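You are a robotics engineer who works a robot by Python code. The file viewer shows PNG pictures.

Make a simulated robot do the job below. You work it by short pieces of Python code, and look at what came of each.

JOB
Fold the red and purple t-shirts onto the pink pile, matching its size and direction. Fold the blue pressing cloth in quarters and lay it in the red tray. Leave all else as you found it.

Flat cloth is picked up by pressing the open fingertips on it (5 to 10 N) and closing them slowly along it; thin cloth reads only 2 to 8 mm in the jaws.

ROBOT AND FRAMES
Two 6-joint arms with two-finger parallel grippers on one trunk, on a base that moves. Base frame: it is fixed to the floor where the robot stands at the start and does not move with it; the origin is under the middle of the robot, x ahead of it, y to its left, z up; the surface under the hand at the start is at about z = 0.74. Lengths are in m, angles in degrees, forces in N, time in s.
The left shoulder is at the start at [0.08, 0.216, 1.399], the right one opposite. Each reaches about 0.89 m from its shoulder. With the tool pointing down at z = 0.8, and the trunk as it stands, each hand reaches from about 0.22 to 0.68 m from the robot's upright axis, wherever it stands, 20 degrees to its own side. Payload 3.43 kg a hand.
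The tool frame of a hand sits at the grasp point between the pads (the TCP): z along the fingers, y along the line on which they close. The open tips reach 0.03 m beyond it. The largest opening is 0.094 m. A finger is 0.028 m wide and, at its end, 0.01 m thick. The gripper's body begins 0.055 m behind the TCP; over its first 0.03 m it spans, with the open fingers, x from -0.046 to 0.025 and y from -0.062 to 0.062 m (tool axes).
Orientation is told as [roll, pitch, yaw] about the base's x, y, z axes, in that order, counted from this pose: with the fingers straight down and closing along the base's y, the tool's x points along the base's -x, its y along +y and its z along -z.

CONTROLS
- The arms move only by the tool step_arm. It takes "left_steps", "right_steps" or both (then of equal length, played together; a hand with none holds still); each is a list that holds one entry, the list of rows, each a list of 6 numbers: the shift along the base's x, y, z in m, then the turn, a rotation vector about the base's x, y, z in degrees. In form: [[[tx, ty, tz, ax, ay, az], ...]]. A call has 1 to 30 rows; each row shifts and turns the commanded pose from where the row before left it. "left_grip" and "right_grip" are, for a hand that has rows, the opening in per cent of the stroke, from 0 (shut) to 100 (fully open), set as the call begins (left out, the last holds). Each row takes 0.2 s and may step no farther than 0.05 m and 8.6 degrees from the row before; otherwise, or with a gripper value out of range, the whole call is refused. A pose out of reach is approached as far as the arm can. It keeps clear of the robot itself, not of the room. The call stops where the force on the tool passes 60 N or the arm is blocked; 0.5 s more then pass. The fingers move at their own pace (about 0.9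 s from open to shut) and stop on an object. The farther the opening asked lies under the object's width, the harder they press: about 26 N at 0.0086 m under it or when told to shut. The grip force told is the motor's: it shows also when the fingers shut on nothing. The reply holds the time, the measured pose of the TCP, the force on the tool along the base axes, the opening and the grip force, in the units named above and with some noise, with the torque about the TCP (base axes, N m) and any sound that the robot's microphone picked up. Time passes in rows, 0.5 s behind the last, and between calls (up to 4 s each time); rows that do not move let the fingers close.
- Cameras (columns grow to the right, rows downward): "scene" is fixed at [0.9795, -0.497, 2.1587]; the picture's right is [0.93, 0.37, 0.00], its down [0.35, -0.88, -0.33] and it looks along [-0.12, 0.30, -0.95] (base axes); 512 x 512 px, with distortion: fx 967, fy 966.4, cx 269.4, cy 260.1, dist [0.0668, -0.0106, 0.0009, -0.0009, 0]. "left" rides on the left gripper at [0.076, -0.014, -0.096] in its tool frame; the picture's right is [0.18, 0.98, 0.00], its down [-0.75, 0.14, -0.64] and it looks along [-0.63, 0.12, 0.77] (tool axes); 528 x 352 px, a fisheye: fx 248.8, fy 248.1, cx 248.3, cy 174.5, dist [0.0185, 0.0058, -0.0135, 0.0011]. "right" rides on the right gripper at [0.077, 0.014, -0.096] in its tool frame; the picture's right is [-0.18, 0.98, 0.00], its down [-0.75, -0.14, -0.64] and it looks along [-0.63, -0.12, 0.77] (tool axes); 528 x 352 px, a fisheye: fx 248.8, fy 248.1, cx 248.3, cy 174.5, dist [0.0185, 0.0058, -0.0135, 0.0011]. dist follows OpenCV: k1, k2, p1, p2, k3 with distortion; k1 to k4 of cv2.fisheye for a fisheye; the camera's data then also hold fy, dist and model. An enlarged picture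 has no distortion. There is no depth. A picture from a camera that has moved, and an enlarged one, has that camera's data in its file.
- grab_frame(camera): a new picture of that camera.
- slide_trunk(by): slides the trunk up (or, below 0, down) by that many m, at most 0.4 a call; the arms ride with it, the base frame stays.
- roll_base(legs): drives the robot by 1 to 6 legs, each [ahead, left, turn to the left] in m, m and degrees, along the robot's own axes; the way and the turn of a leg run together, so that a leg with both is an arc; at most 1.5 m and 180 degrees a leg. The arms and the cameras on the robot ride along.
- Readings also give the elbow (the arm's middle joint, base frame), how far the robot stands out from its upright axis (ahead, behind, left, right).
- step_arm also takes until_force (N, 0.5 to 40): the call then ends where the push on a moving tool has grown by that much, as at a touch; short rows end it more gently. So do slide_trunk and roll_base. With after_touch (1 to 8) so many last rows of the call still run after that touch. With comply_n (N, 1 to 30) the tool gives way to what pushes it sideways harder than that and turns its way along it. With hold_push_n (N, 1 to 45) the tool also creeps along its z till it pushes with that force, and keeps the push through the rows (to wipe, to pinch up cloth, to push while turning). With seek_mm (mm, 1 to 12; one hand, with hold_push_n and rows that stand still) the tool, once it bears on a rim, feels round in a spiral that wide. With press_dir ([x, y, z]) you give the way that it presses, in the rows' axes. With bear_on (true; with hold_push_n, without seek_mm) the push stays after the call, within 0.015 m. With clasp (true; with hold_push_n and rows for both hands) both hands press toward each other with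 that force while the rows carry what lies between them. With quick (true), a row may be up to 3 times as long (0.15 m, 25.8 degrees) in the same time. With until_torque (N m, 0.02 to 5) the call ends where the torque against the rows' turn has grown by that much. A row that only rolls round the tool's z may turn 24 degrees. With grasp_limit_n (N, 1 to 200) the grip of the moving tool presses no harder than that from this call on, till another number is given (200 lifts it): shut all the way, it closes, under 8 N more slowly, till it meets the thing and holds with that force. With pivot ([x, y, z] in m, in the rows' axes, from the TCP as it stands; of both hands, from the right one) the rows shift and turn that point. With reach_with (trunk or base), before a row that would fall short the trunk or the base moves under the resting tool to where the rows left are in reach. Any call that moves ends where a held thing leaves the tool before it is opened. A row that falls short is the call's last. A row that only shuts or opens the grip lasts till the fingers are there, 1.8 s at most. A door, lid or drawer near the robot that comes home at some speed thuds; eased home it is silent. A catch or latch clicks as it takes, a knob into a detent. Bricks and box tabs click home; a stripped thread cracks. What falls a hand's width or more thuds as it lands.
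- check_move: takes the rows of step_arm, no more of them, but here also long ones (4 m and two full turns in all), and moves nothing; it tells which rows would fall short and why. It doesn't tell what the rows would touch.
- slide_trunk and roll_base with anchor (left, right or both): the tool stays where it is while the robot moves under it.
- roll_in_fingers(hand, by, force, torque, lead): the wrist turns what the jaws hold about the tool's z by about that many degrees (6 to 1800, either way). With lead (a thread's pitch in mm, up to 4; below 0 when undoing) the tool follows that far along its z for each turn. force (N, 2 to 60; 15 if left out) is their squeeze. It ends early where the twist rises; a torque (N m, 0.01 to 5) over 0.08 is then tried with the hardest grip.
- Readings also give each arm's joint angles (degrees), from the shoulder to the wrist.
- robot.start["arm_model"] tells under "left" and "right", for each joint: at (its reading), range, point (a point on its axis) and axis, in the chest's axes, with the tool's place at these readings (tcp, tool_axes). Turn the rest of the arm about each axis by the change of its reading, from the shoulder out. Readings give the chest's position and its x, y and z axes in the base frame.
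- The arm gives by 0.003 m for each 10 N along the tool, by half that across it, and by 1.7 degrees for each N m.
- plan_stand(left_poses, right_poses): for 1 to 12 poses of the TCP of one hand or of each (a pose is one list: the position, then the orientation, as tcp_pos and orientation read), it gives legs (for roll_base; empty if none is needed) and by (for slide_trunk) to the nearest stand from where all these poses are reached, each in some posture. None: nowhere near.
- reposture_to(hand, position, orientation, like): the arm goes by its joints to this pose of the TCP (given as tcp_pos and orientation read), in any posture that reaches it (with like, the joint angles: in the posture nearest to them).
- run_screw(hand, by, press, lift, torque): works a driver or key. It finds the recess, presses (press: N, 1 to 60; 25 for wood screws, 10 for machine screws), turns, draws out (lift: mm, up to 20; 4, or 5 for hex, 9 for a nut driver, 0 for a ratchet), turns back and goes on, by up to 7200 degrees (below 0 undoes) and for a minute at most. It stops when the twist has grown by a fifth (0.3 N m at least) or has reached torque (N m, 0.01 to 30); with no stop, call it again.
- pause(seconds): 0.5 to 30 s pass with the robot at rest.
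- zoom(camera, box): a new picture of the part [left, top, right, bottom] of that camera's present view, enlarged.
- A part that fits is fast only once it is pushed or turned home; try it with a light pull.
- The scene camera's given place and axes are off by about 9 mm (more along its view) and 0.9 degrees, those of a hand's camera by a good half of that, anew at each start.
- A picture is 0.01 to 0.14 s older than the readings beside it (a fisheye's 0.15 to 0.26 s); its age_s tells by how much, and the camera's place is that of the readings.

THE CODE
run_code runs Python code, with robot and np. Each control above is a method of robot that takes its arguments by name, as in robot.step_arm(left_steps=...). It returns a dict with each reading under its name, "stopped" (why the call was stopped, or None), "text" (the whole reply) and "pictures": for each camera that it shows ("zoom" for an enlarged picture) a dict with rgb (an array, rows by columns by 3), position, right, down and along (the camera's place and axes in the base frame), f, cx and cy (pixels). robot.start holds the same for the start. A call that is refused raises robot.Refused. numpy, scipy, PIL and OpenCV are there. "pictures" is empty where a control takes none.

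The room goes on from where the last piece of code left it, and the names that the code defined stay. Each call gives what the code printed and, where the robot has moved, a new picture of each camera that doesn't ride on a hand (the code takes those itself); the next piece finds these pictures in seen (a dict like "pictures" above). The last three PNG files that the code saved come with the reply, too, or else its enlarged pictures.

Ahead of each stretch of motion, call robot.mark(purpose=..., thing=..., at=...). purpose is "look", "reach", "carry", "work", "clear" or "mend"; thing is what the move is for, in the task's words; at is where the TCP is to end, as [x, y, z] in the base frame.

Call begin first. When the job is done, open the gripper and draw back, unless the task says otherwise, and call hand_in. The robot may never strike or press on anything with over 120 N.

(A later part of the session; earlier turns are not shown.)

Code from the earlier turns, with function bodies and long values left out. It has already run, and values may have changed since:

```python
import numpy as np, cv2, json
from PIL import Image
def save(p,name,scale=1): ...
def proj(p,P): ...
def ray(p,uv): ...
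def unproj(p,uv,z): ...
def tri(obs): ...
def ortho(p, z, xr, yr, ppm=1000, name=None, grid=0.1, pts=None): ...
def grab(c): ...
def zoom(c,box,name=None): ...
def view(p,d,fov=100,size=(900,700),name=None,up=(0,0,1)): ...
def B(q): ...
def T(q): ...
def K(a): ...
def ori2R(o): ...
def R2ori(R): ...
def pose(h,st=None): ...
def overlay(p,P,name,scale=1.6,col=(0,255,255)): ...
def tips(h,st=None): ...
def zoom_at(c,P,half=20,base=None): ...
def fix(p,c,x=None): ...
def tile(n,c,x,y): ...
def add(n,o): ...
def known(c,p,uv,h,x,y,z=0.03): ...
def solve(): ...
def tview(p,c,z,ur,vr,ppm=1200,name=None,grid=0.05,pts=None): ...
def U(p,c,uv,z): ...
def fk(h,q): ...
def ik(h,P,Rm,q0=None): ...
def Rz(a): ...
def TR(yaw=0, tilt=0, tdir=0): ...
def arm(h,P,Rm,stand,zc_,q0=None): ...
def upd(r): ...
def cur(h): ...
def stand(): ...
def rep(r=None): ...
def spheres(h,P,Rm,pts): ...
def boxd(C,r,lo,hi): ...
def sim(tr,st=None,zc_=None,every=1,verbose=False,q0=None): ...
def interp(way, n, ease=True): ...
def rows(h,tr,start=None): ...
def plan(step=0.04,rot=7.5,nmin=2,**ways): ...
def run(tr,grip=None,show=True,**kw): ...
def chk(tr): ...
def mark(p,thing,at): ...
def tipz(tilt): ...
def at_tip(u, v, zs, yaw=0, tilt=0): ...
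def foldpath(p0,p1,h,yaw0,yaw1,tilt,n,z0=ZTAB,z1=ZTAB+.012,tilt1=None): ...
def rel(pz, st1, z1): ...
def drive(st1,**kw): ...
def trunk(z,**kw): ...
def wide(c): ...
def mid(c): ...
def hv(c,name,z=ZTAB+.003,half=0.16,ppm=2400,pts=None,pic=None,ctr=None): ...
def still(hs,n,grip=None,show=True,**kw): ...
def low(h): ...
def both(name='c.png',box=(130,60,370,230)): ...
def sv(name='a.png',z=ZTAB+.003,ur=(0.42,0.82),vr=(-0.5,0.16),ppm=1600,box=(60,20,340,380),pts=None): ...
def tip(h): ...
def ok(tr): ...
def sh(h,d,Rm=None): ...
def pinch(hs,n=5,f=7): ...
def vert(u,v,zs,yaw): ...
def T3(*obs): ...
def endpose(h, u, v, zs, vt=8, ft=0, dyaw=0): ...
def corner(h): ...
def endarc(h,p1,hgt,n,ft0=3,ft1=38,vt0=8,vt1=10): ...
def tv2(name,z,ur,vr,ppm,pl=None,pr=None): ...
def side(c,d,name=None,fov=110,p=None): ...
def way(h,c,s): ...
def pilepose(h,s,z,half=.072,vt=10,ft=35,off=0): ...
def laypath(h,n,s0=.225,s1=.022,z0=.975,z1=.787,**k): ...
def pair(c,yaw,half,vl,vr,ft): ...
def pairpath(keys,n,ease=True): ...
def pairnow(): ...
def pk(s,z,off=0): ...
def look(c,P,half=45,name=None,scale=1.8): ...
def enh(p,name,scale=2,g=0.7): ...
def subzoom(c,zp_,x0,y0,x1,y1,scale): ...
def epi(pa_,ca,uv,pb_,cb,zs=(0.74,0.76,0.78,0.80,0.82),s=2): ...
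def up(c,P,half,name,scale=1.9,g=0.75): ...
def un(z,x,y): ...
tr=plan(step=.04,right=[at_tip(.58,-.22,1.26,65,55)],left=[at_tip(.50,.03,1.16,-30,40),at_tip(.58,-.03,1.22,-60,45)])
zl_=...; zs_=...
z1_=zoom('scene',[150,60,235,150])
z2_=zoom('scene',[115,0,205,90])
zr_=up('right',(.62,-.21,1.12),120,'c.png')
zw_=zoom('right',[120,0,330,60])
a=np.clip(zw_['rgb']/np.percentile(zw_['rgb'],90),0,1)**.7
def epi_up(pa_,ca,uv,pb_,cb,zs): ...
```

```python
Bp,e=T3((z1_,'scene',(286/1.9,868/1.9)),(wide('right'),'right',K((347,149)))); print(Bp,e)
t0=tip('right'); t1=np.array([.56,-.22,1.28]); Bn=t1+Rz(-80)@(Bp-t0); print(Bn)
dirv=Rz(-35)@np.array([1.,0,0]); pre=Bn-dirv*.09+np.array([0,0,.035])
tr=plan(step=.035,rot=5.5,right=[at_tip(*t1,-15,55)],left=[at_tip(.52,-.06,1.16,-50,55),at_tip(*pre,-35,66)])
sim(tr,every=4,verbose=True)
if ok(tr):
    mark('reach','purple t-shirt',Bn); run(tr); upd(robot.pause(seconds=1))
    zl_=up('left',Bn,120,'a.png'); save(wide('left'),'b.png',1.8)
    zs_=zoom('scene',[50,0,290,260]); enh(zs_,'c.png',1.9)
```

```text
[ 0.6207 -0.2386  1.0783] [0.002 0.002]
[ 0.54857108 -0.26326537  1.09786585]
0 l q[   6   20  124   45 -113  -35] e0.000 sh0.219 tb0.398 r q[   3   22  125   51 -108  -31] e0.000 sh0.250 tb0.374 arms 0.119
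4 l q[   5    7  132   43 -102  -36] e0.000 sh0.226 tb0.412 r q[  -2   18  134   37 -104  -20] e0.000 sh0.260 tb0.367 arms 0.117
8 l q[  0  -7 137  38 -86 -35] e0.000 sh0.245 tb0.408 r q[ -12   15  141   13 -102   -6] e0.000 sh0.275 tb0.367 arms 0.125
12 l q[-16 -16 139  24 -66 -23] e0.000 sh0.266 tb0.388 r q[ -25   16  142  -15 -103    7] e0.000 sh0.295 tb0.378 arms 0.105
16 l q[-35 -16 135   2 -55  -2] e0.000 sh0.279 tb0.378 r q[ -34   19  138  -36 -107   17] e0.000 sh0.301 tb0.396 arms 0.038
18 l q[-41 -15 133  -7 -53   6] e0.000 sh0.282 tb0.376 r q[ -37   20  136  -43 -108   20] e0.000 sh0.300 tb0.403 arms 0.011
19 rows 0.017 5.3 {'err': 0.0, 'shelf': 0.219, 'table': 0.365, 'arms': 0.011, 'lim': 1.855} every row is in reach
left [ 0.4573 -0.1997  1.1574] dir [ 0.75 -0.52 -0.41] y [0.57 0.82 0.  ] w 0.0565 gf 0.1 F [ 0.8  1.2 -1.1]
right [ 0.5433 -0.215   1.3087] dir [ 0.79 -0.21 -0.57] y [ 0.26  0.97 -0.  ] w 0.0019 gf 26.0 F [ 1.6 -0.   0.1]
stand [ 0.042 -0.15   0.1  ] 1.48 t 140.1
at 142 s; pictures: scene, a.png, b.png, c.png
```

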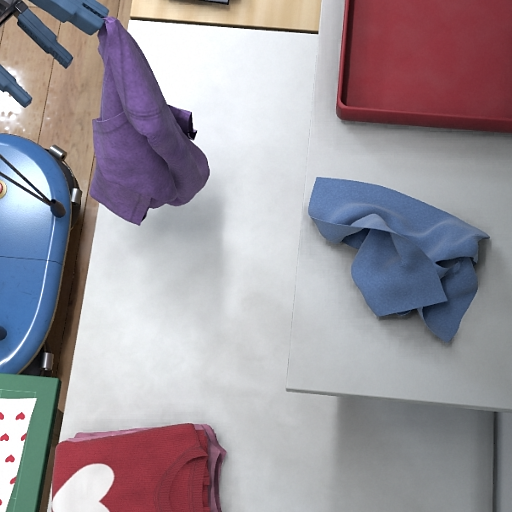

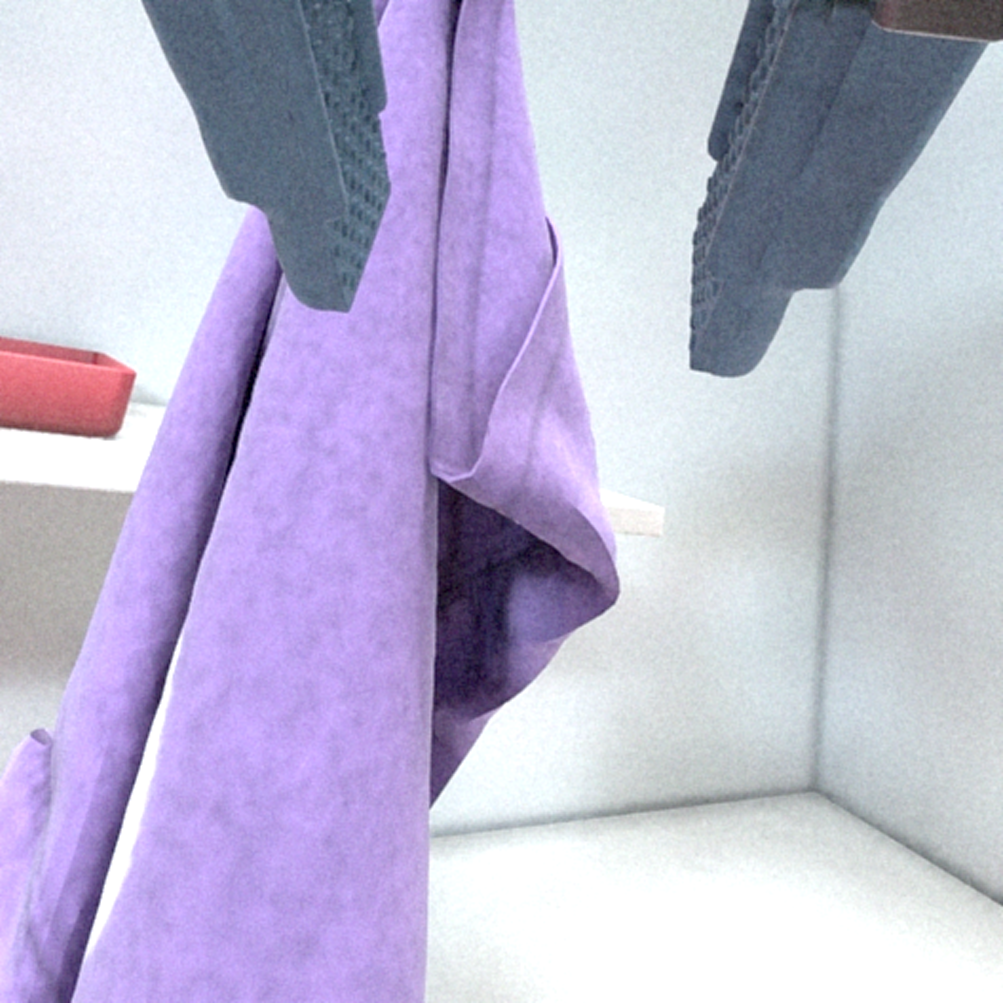

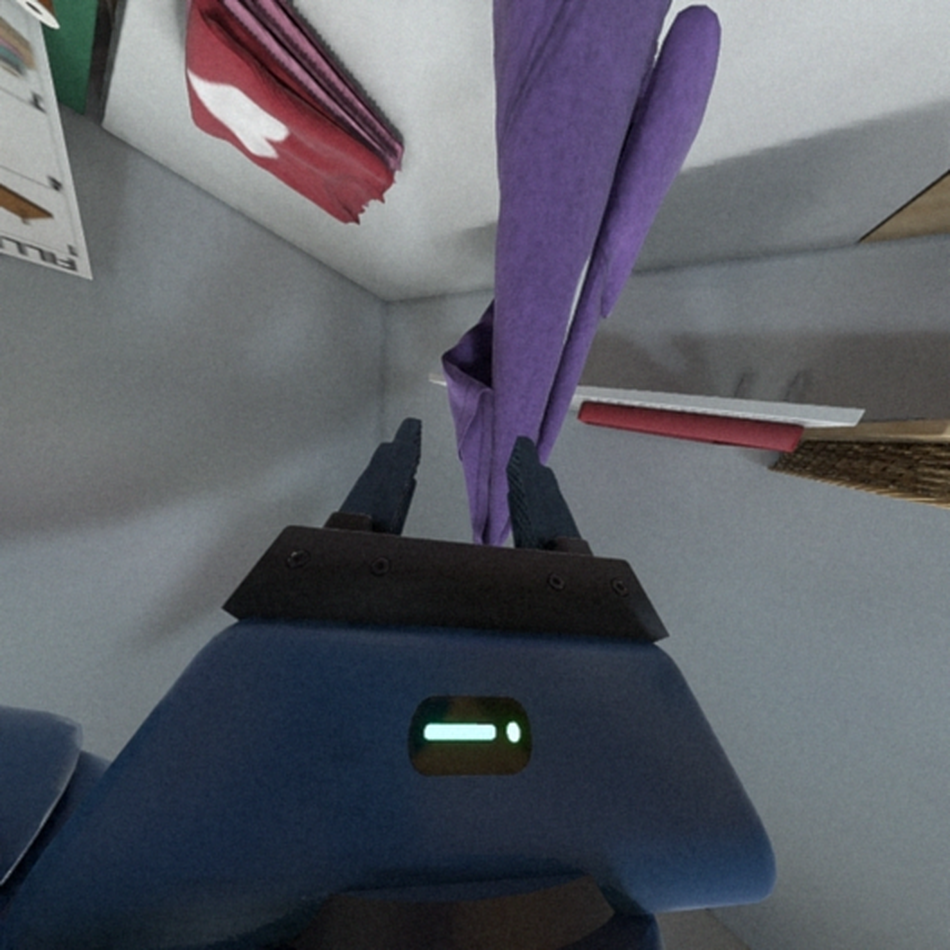

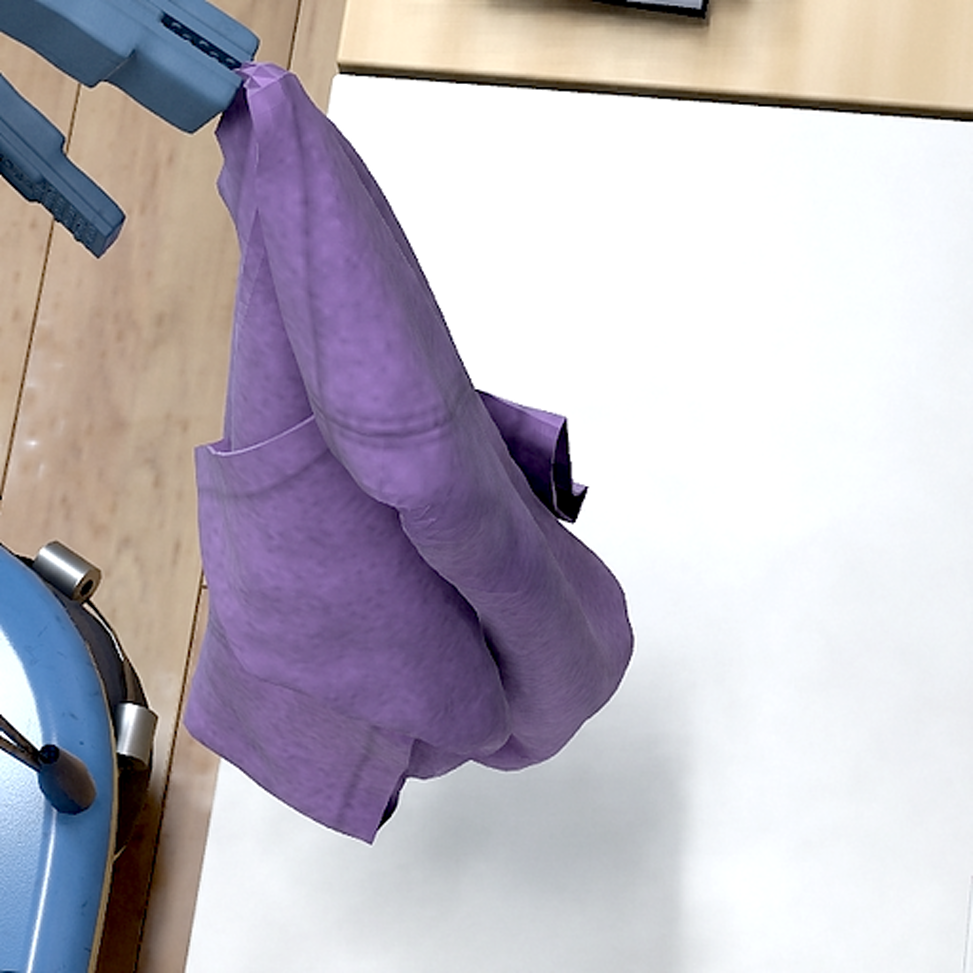

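```python
z1_=zoom('scene',[80,105,150,175]); enh(z1_,'a.png',1.9,0.7)
zl2=up('left',(.55,-.262,1.10),45,'b.png')
print('B seam',T3((zl_,'left',un(zl_,432,470)),(zs_,'scene',(197/1.9,446/1.9))))
print('B low',T3((zl_,'left',un(zl_,452,479)),(zs_,'scene',(210/1.9,452/1.9))))
for uv in [(618,595),(553,255),(500,390)]:
    r_=ray(fix(zl_,'left'),un(zl_,*uv)); o=fix(zl_,'left')['position']
    print(uv,[(T(o+r_*d).round(3).tolist(),(proj(fix(zs_,'scene'),o+r_*d)*1.9).round(0).tolist()) for d in(.2,.23,.26,.29)])
```

```text
B seam (array([ 0.5268, -0.2312,  1.1042]), array([0.0037, 0.0037]))
B low (array([ 0.53  , -0.2353,  1.1033]), array([0.0009, 0.0009]))
(618, 595) [([0.51, -0.269, 1.086], [143.0, 565.0]), ([0.532, -0.288, 1.08], [207.0, 632.0]), ([0.555, -0.307, 1.074], [270.0, 700.0]), ([0.578, -0.326, 1.069], [334.0, 767.0])]
(553, 255) [([0.525, -0.25, 1.159], [155.0, 406.0]), ([0.55, -0.265, 1.164], [225.0, 452.0]), ([0.575, -0.281, 1.17], [296.0, 499.0]), ([0.6, -0.297, 1.175], [369.0, 546.0])]
(500, 390) [([0.532, -0.244, 1.125], [201.0, 445.0]), ([0.558, -0.26, 1.125], [276.0, 495.0]), ([0.584, -0.275, 1.125], [351.0, 546.0]), ([0.61, -0.29, 1.125], [427.0, 598.0])]
at 142 s; pictures: a.png, b.png
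```

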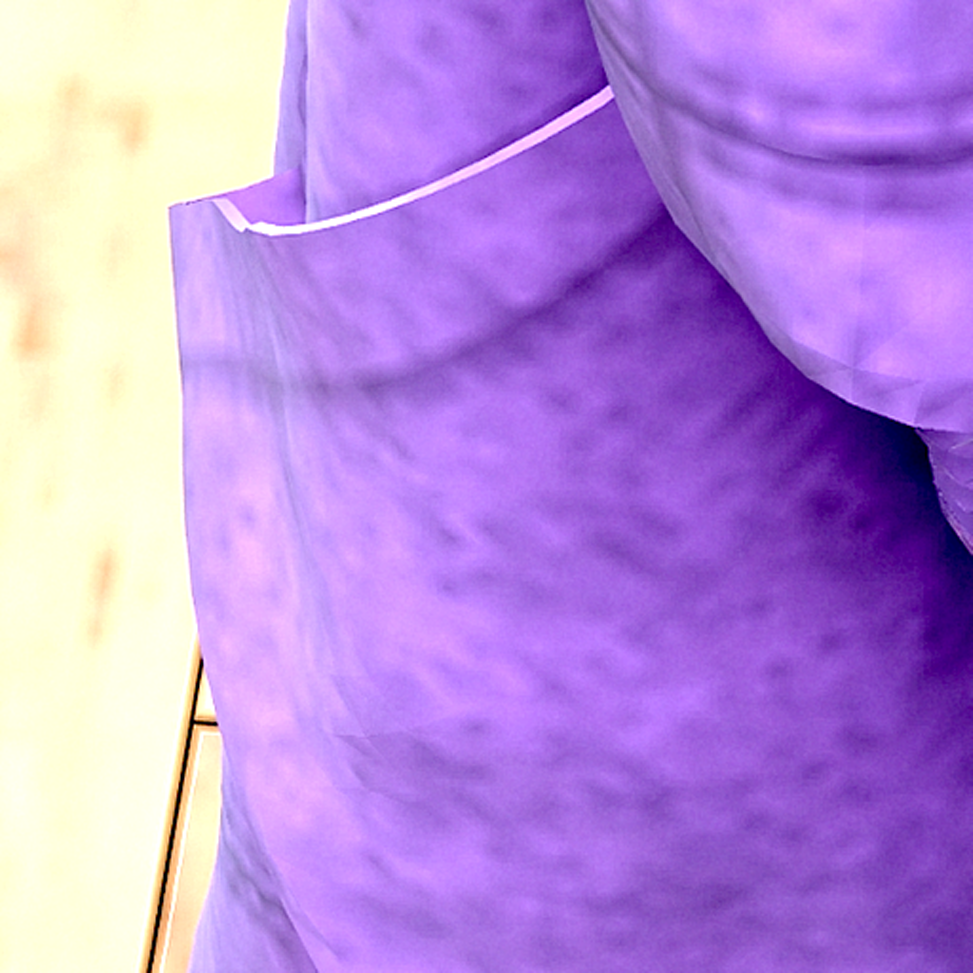

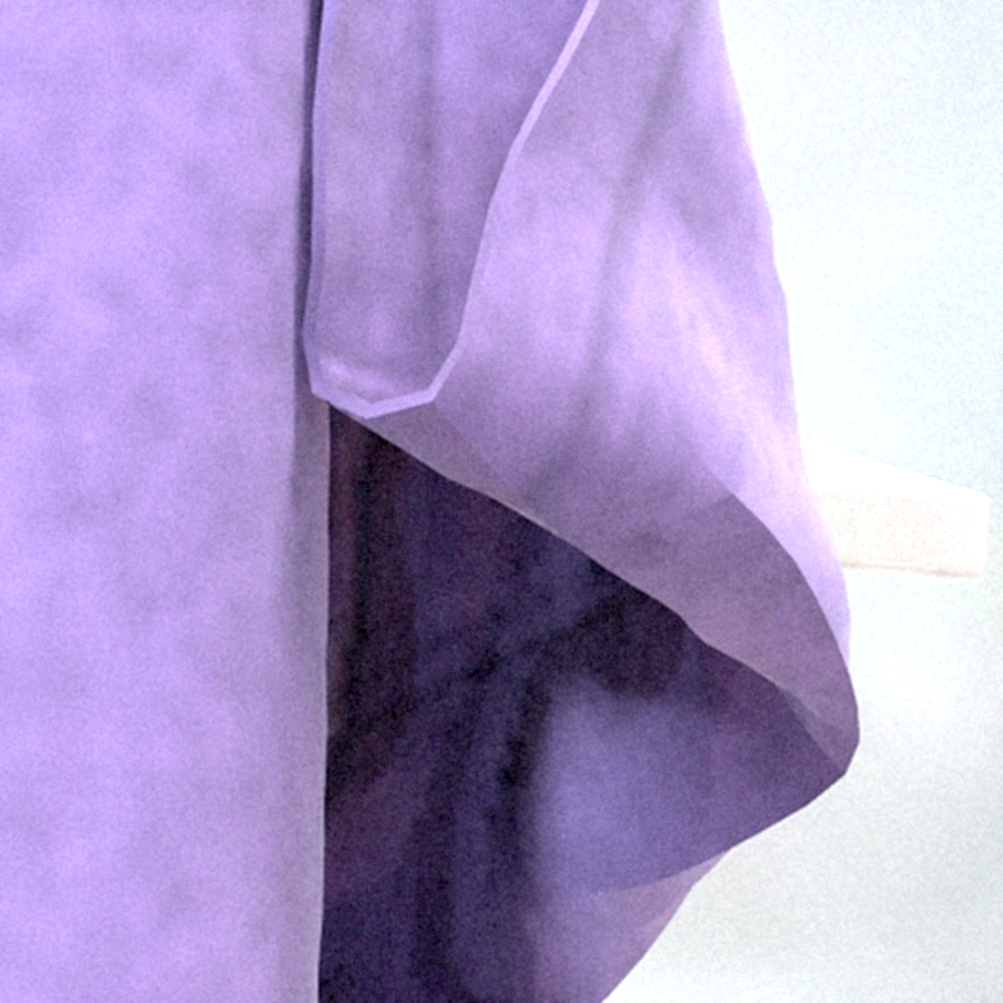

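```python
def aim(P,yaw,tilt,depth=0.0):
    # fingertip centre 'depth' past P along the fingers
    Rm=TR(yaw,tilt,yaw); return np.array(P)+Rm[:,2]*(depth-.03),Rm
Pb=np.array([.531,-.229,1.113])-.014*(Rz(32)@np.array([1.,0,0]))
tr=plan(step=.02,left=[aim(Pb,-55,68,-.035),aim(Pb,-58,68,-.008)])
if ok(tr):
    run(tr,grip=42); zl2=up('left',Pb,80,'b.png'); z1_=zoom('scene',[50,70,170,190]); enh(z1_,'a.png',1.9,0.7)
```

```text
5 rows 0.018 7.0 {'err': 0.0, 'shelf': 0.222, 'table': 0.329, 'arms': 0.025, 'lim': 6.846} every row is in reach
left [ 0.4998 -0.2065  1.1275] dir [ 0.49 -0.79 -0.38] y [ 0.85  0.53 -0.  ] w 0.0395 gf 0.0 F [-0.3  2.7  0. ]
right [ 0.5432 -0.2151  1.3088] dir [ 0.79 -0.21 -0.57] y [ 0.26  0.97 -0.  ] w 0.0019 gf 26.5 F [1.2 1.2 0.1]
stand [ 0.042 -0.15   0.1  ] 1.48 t 143.8
at 145 s; pictures: scene, b.png, a.png
```

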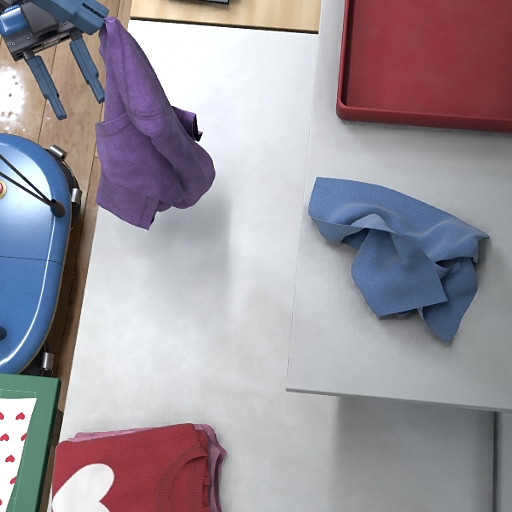

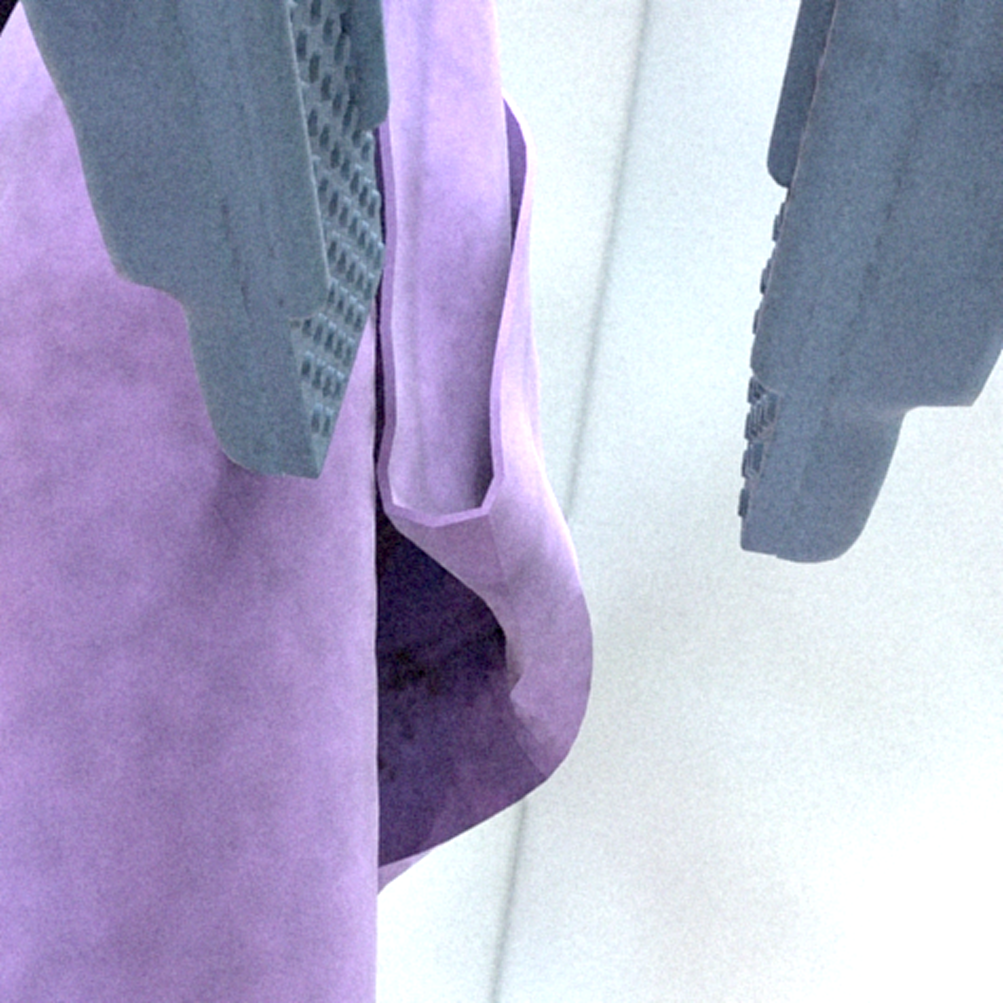

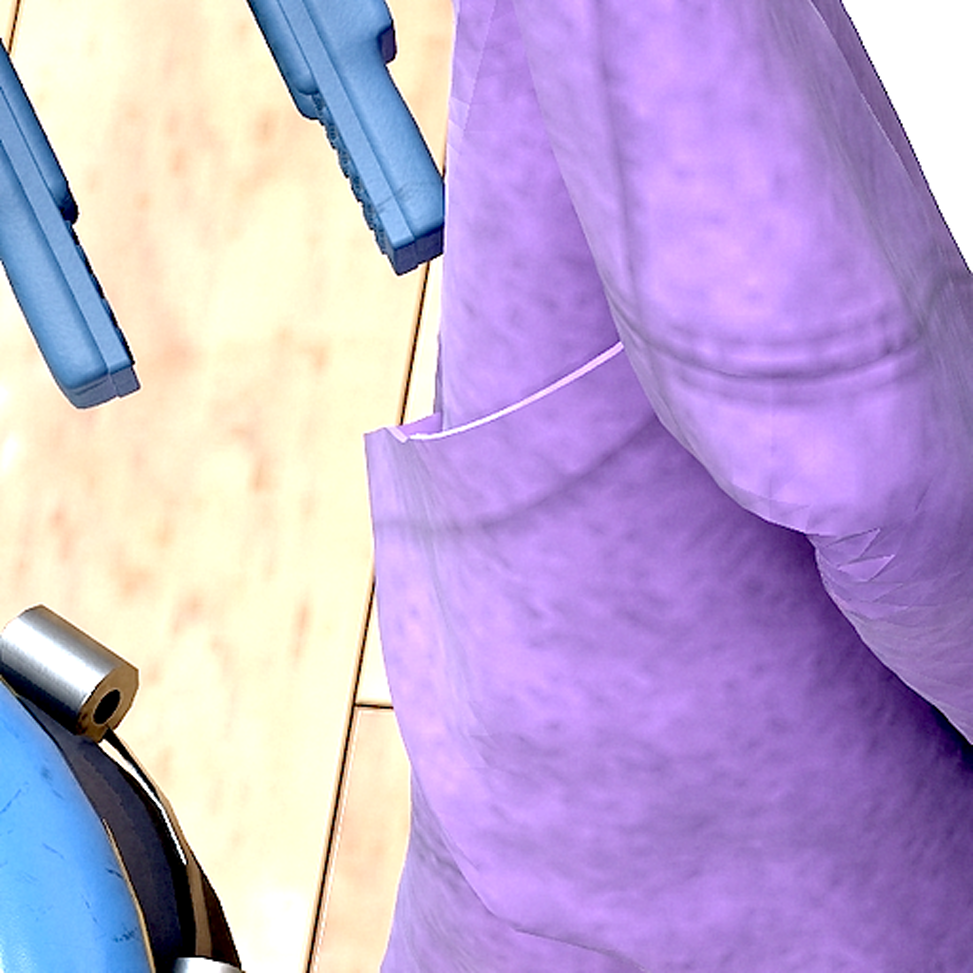

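```python
Bl,e=T3((zl2,'left',un(zl2,436,522)),(z1_,'scene',(388/1.9,430/1.9))); print(Bl,e)
Pb=Bl+np.array([0,0,.010])-.010*(Rz(25)@np.array([1.,0,0]))
tr=plan(step=.012,left=[aim(Pb,-64,68,-.002),aim(Pb,-66,68,.024)])
if ok(tr):
    run(tr); zl2=up('left',Pb,80,'b.png'); z1_=zoom('scene',[50,70,170,190]); enh(z1_,'a.png',1.9,0.7)
```

```text
[ 0.5321 -0.2386  1.1033] [0.0001 0.0001]
5 rows 0.011 3.0 {'err': 0.0, 'shelf': 0.198, 'table': 0.317, 'arms': 0.064, 'lim': 6.829} every row is in reach
left [ 0.521  -0.2379  1.1152] dir [ 0.38 -0.85 -0.37] y [0.91 0.41 0.  ] w 0.0395 gf 0.0 F [-0.6  3.9  0.3]
right [ 0.5434 -0.215   1.3087] dir [ 0.79 -0.21 -0.57] y [ 0.26  0.97 -0.  ] w 0.0019 gf 26.6 F [0.7 1.8 0.5]
stand [ 0.042 -0.15   0.1  ] 1.48 t 146.8
at 149 s; pictures: scene, b.png, a.png
```

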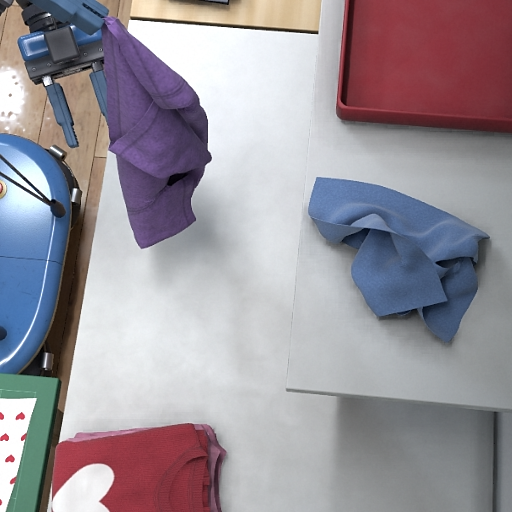

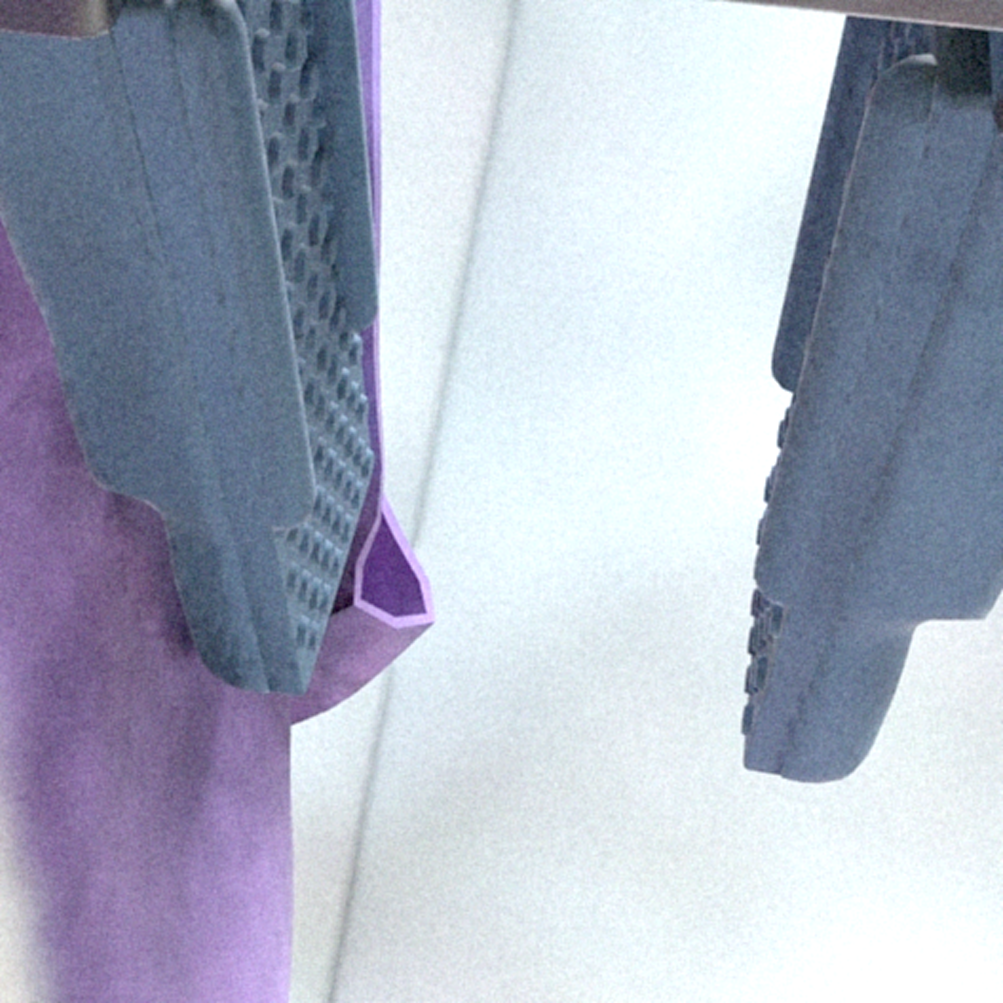

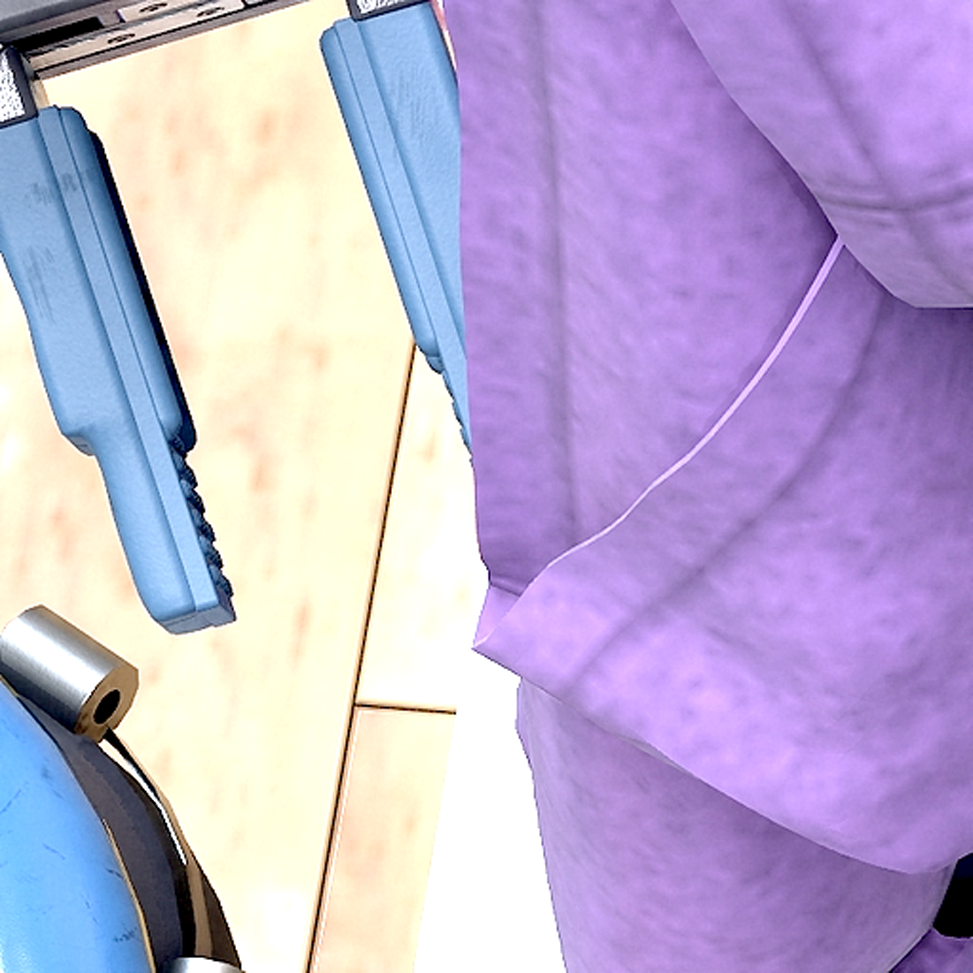

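```python
def intool(h,P): t,R=cur(h); return ((np.array(P)-t)@R).round(4)
S_,e=T3((zl2,'left',un(zl2,357,603)),(z1_,'scene',(490/1.9,583/1.9))); print('seam',S_,e,intool('left',S_))
L_,e=T3((zl2,'left',un(zl2,432,620)),(z1_,'scene',(474/1.9,648/1.9))); print('low',L_,e,intool('left',L_))
L_,e=T3((zl2,'left',un(zl2,393,627)),(z1_,'scene',(474/1.9,648/1.9))); print('low2',L_,e,intool('left',L_))
zr_=up('right',(.56,-.27,1.12),100,'c.png'); save(wide('right'),'b.png',1.8)
print(U(z1_,'scene',(930/1.9,870/1.9),1.085))
```

```text
seam [ 0.5512 -0.2615  1.1032] [0.0005 0.0005] [-0.0015  0.0179  0.0359]
low [ 0.5501 -0.2731  1.1044] [0.0003 0.0003] [-0.0064  0.0122  0.0449]
low2 [ 0.5513 -0.2712  1.1026] [0.0016 0.0016] [-0.0043  0.014   0.0444]
[ 0.61793712 -0.29343783  1.085     ]
at 150 s; pictures: c.png, b.png
```

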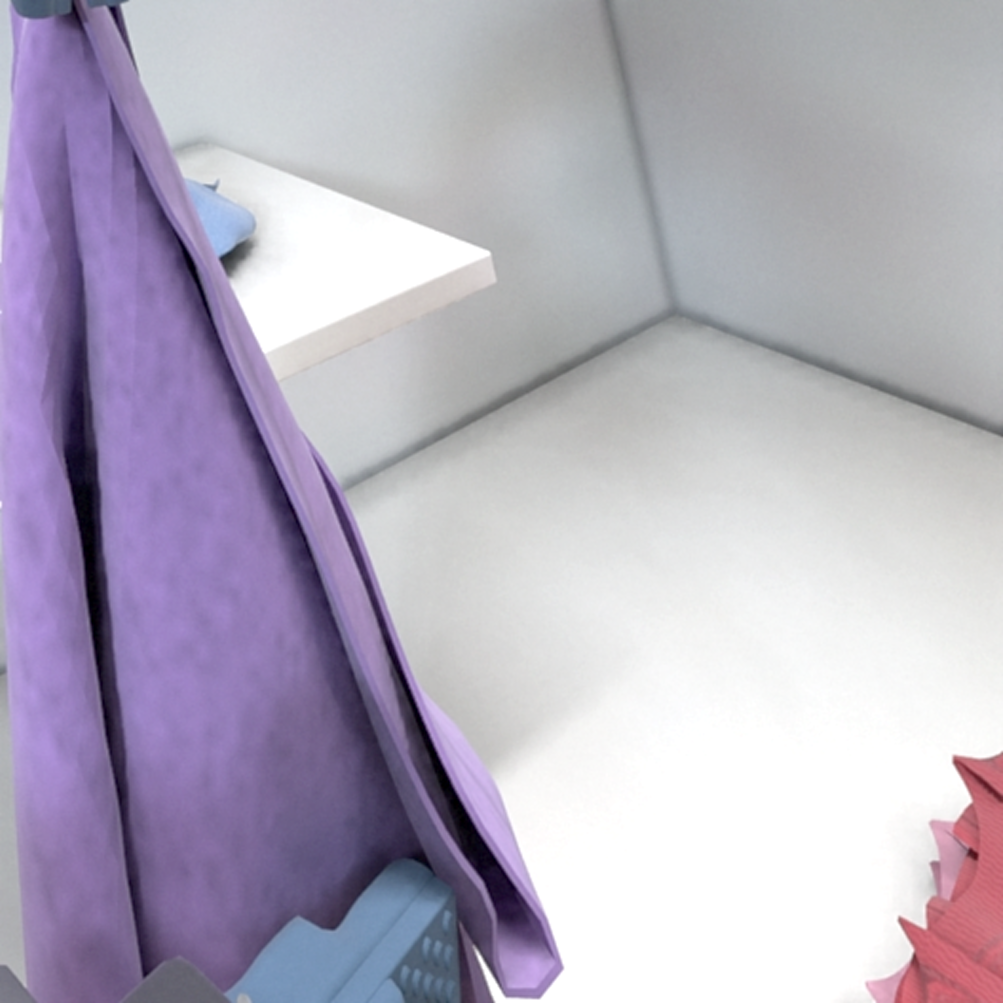

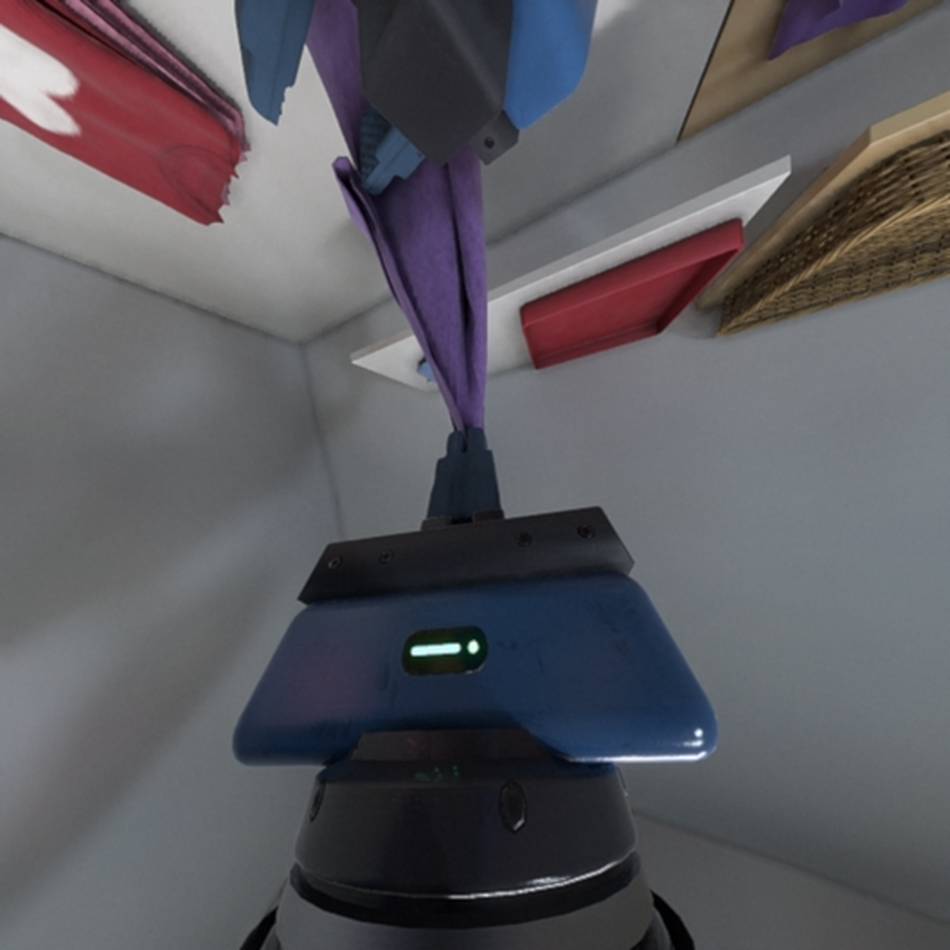

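```python
def infin(P,yaw,tilt,w):
    Rm=TR(yaw,tilt,yaw); return np.array(P)-Rm@np.array([0,w/2,.03]),Rm
t,R=cur('left'); F=t+R@np.array([0,.0197,.03]); print(F)
tr=plan(step=.015,left=[infin(F+np.array([.003,.001,.008]),-40,66,.0395),infin(F+np.array([.03,-.004,.014]),-22,64,.0395)])
if ok(tr):
    run(tr); zl2=up('left',F+np.array([.03,-.02,.01]),90,'b.png'); z1_=zoom('scene',[70,70,210,210]); enh(z1_,'a.png',1.9,0.7); zr_=up('right',(.58,-.28,1.10),70,'c.png')
```

```text
[ 0.55037302 -0.25525455  1.1040136 ]
8 rows 0.012 6.8 {'err': 0.0, 'shelf': 0.196, 'table': 0.318, 'arms': -0.013, 'lim': 6.846} left hand would fall short: row 7, 8 (row 7: the arm would meet the other arm; short by 0.008 m and 4.0 degrees; the last pose is in reach with the trunk moved by -0.75 m; with reach_with the robot looks for a place from which the rows are in reach)
at 150 s; pictures: scene
```

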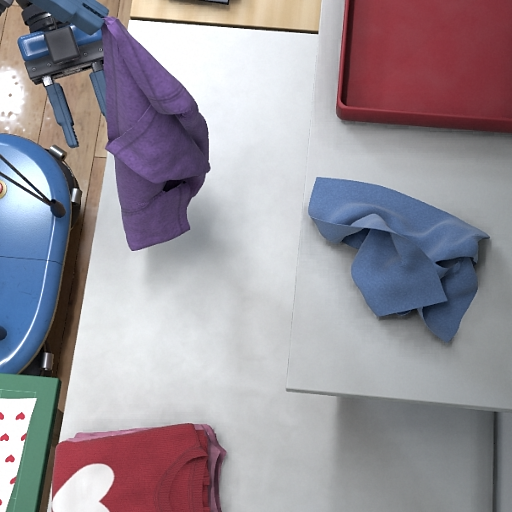

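```python
tr=plan(step=.015,left=[infin(F+np.array([.003,.001,.008]),-42,78,.0395),infin(F+np.array([.03,-.005,.014]),-27,80,.0395)])
if ok(tr):
    run(tr); zl2=up('left',F+np.array([.03,-.02,.01]),90,'b.png'); z1_=zoom('scene',[70,70,210,210]); enh(z1_,'a.png',1.9,0.7); zr_=up('right',(.58,-.28,1.10),70,'c.png')
```

```text
7 rows 0.014 7.3 {'err': 0.0, 'shelf': 0.193, 'table': 0.3, 'arms': 0.021, 'lim': 6.846} every row is in reach
left [ 0.5454 -0.2639  1.1228] dir [ 0.88 -0.45 -0.17] y [ 0.45  0.89 -0.  ] w 0.0395 gf 0.0 F [-1.7  3.1 -1.7]
right [ 0.5431 -0.2149  1.3088] dir [ 0.79 -0.21 -0.57] y [ 0.26  0.97 -0.  ] w 0.0019 gf 26.1 F [0.4 2.6 0.6]
stand [ 0.042 -0.15   0.1  ] 1.48 t 152.0
at 154 s; pictures: scene, b.png, a.png, c.png
```

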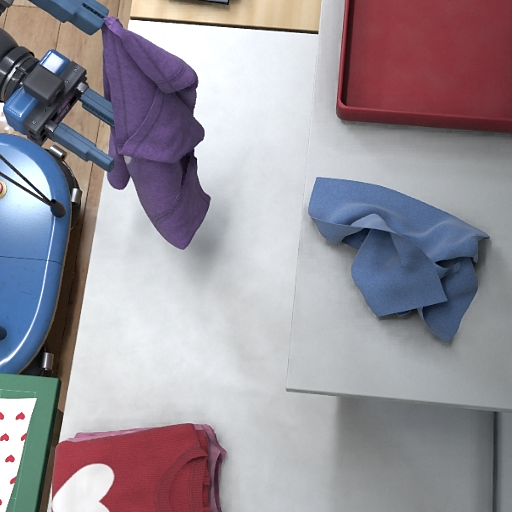

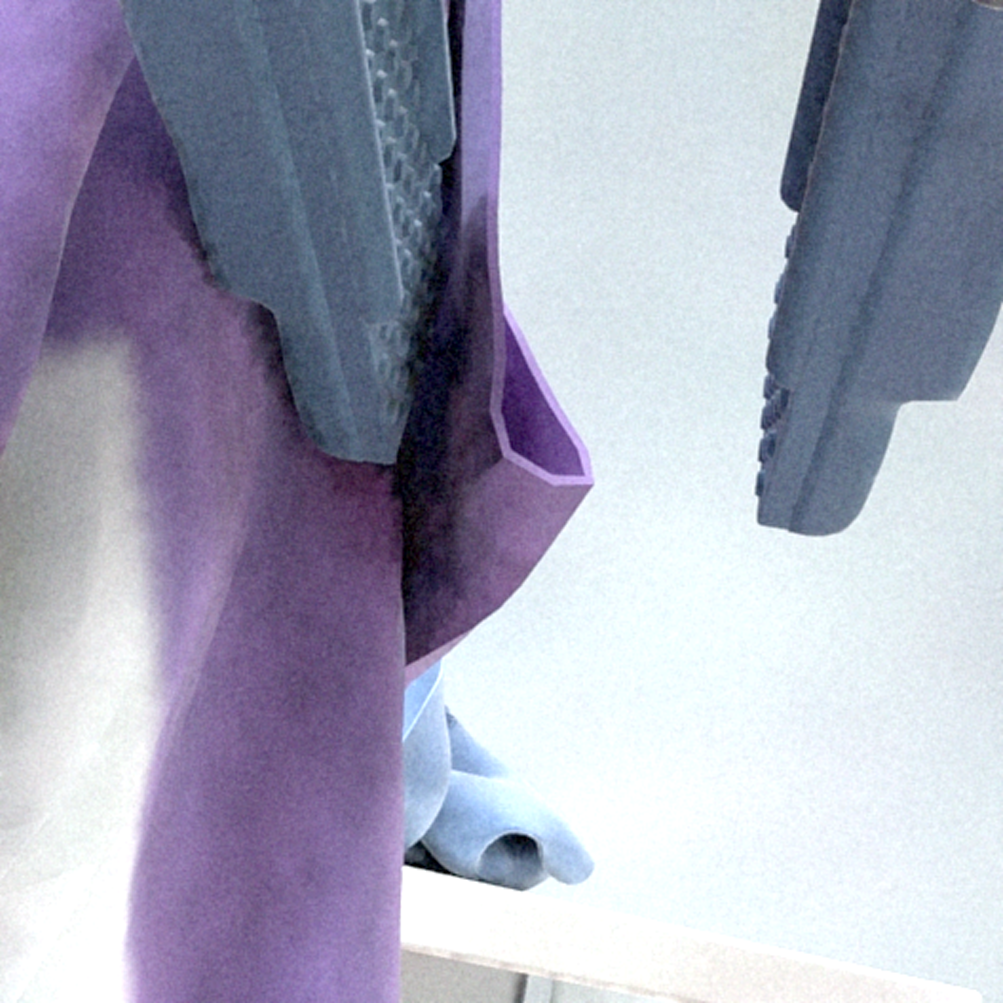

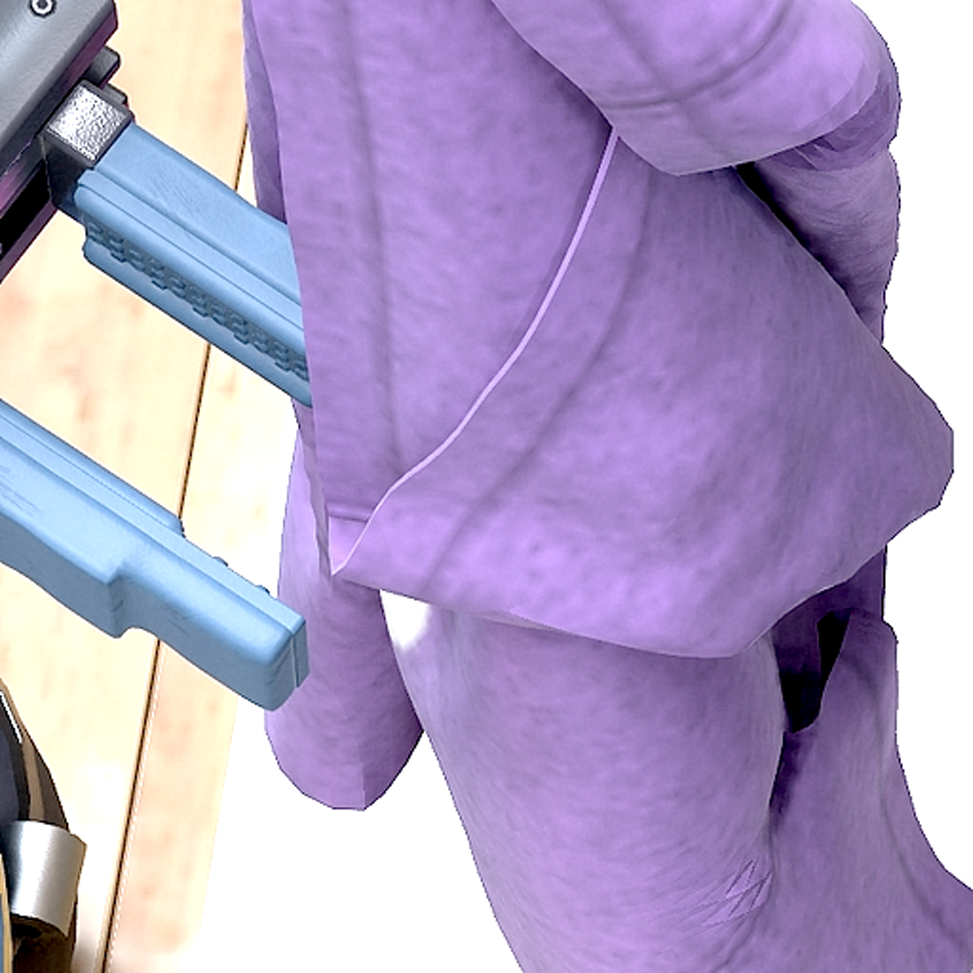

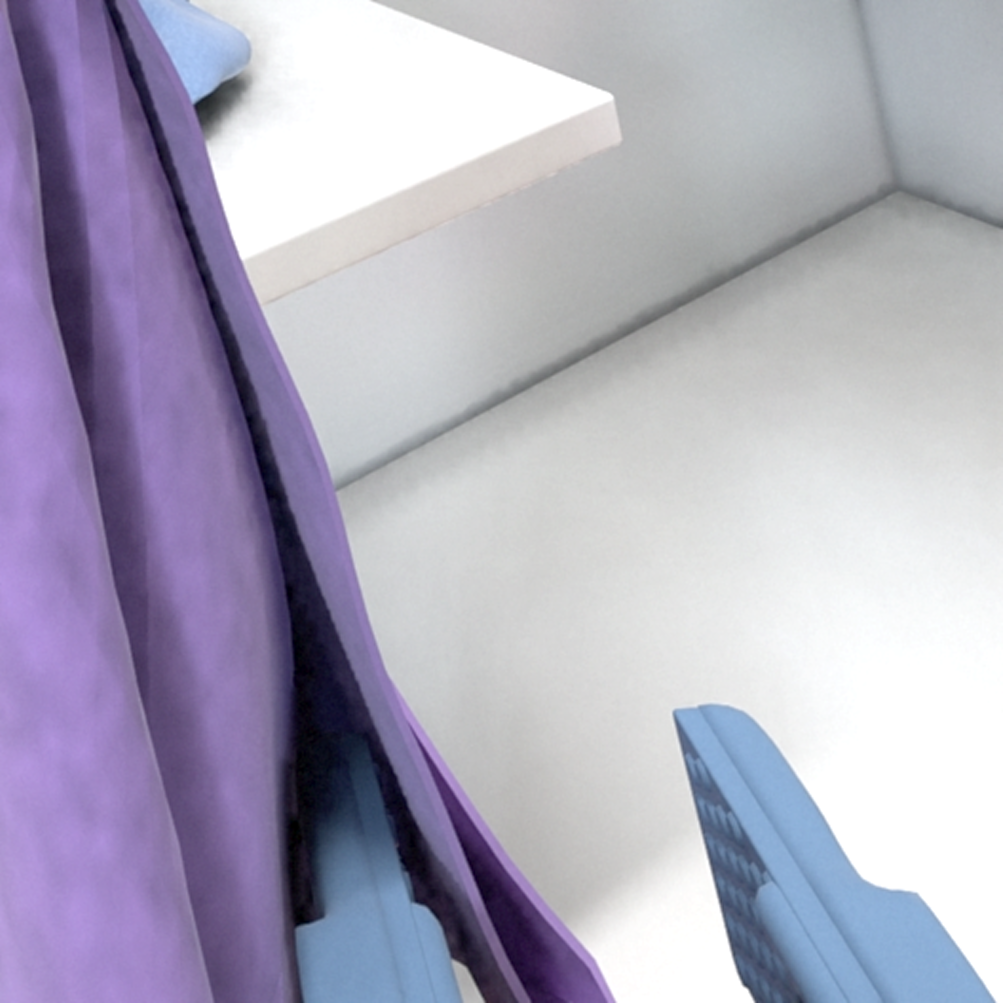

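```python
S_,e=T3((zl2,'left',un(zl2,505,455)),(z1_,'scene',(329/1.9,516/1.9))); print('seam',S_,e,intool('left',S_))
L_,e=T3((zl2,'left',un(zl2,570,483)),(z1_,'scene',(333/1.9,572/1.9))); print('low',L_,e,intool('left',L_))
t,R=cur('left'); F=t+R@np.array([0,.0197,.03])
tr=plan(step=.01,left=[infin(F+np.array([.016,-.004,-.003]),-20,82,.0395)])
ok(tr)
```

```text
seam [ 0.5591 -0.2641  1.1027] [0.0003 0.0003] [0.0177 0.0061 0.0155]
low [ 0.5615 -0.2735  1.1027] [0.0006 0.0006] [ 0.0167 -0.0012  0.0218]
2 rows 0.009 3.6 {'err': 0.0, 'shelf': 0.18, 'table': 0.292, 'arms': 0.015, 'lim': 6.837} every row is in reach
at 154 s; pictures: scene
```

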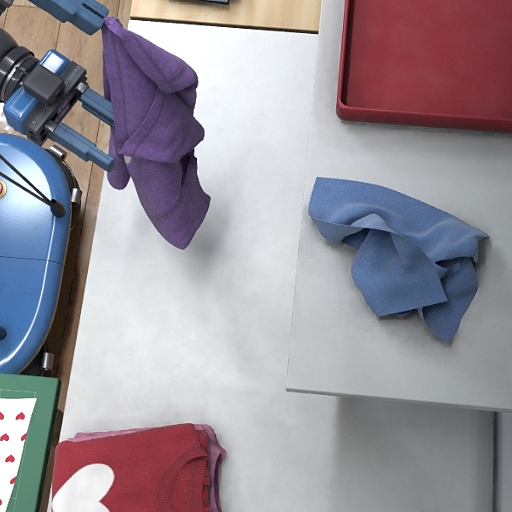

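```python
tr=plan(step=.01,left=[infin(F+np.array([.019,-.006,-.009]),-21,80,.0395)])
if ok(tr):
    run(tr,show=False); zl2=up('left',F+np.array([.01,-.02,-.01]),80,'a.png')
    still(['left'],3,grip=0); zl2=up('left',F+np.array([.01,-.02,-.01]),80,'b.png'); z1_=zoom('scene',[70,70,210,210]); enh(z1_,'c.png',1.9,0.7)
```

```text
3 rows 0.01 2.4 {'err': 0.0, 'shelf': 0.175, 'table': 0.29, 'arms': 0.019, 'lim': 6.837} every row is in reach
left [ 0.5654 -0.2735  1.1139] dir [ 0.92 -0.36 -0.18] y [0.36 0.93 0.  ] w 0.0059 gf 26.0 F [-1.2  2.1 -1.9]
right [ 0.5434 -0.215   1.3087] dir [ 0.79 -0.21 -0.57] y [ 0.26  0.97 -0.  ] w 0.0019 gf 26.2 F [0.5 2.4 0.9]
stand [ 0.042 -0.15   0.1  ] 1.48 t 158.6
at 161 s; pictures: scene, a.png, b.png, c.png
```

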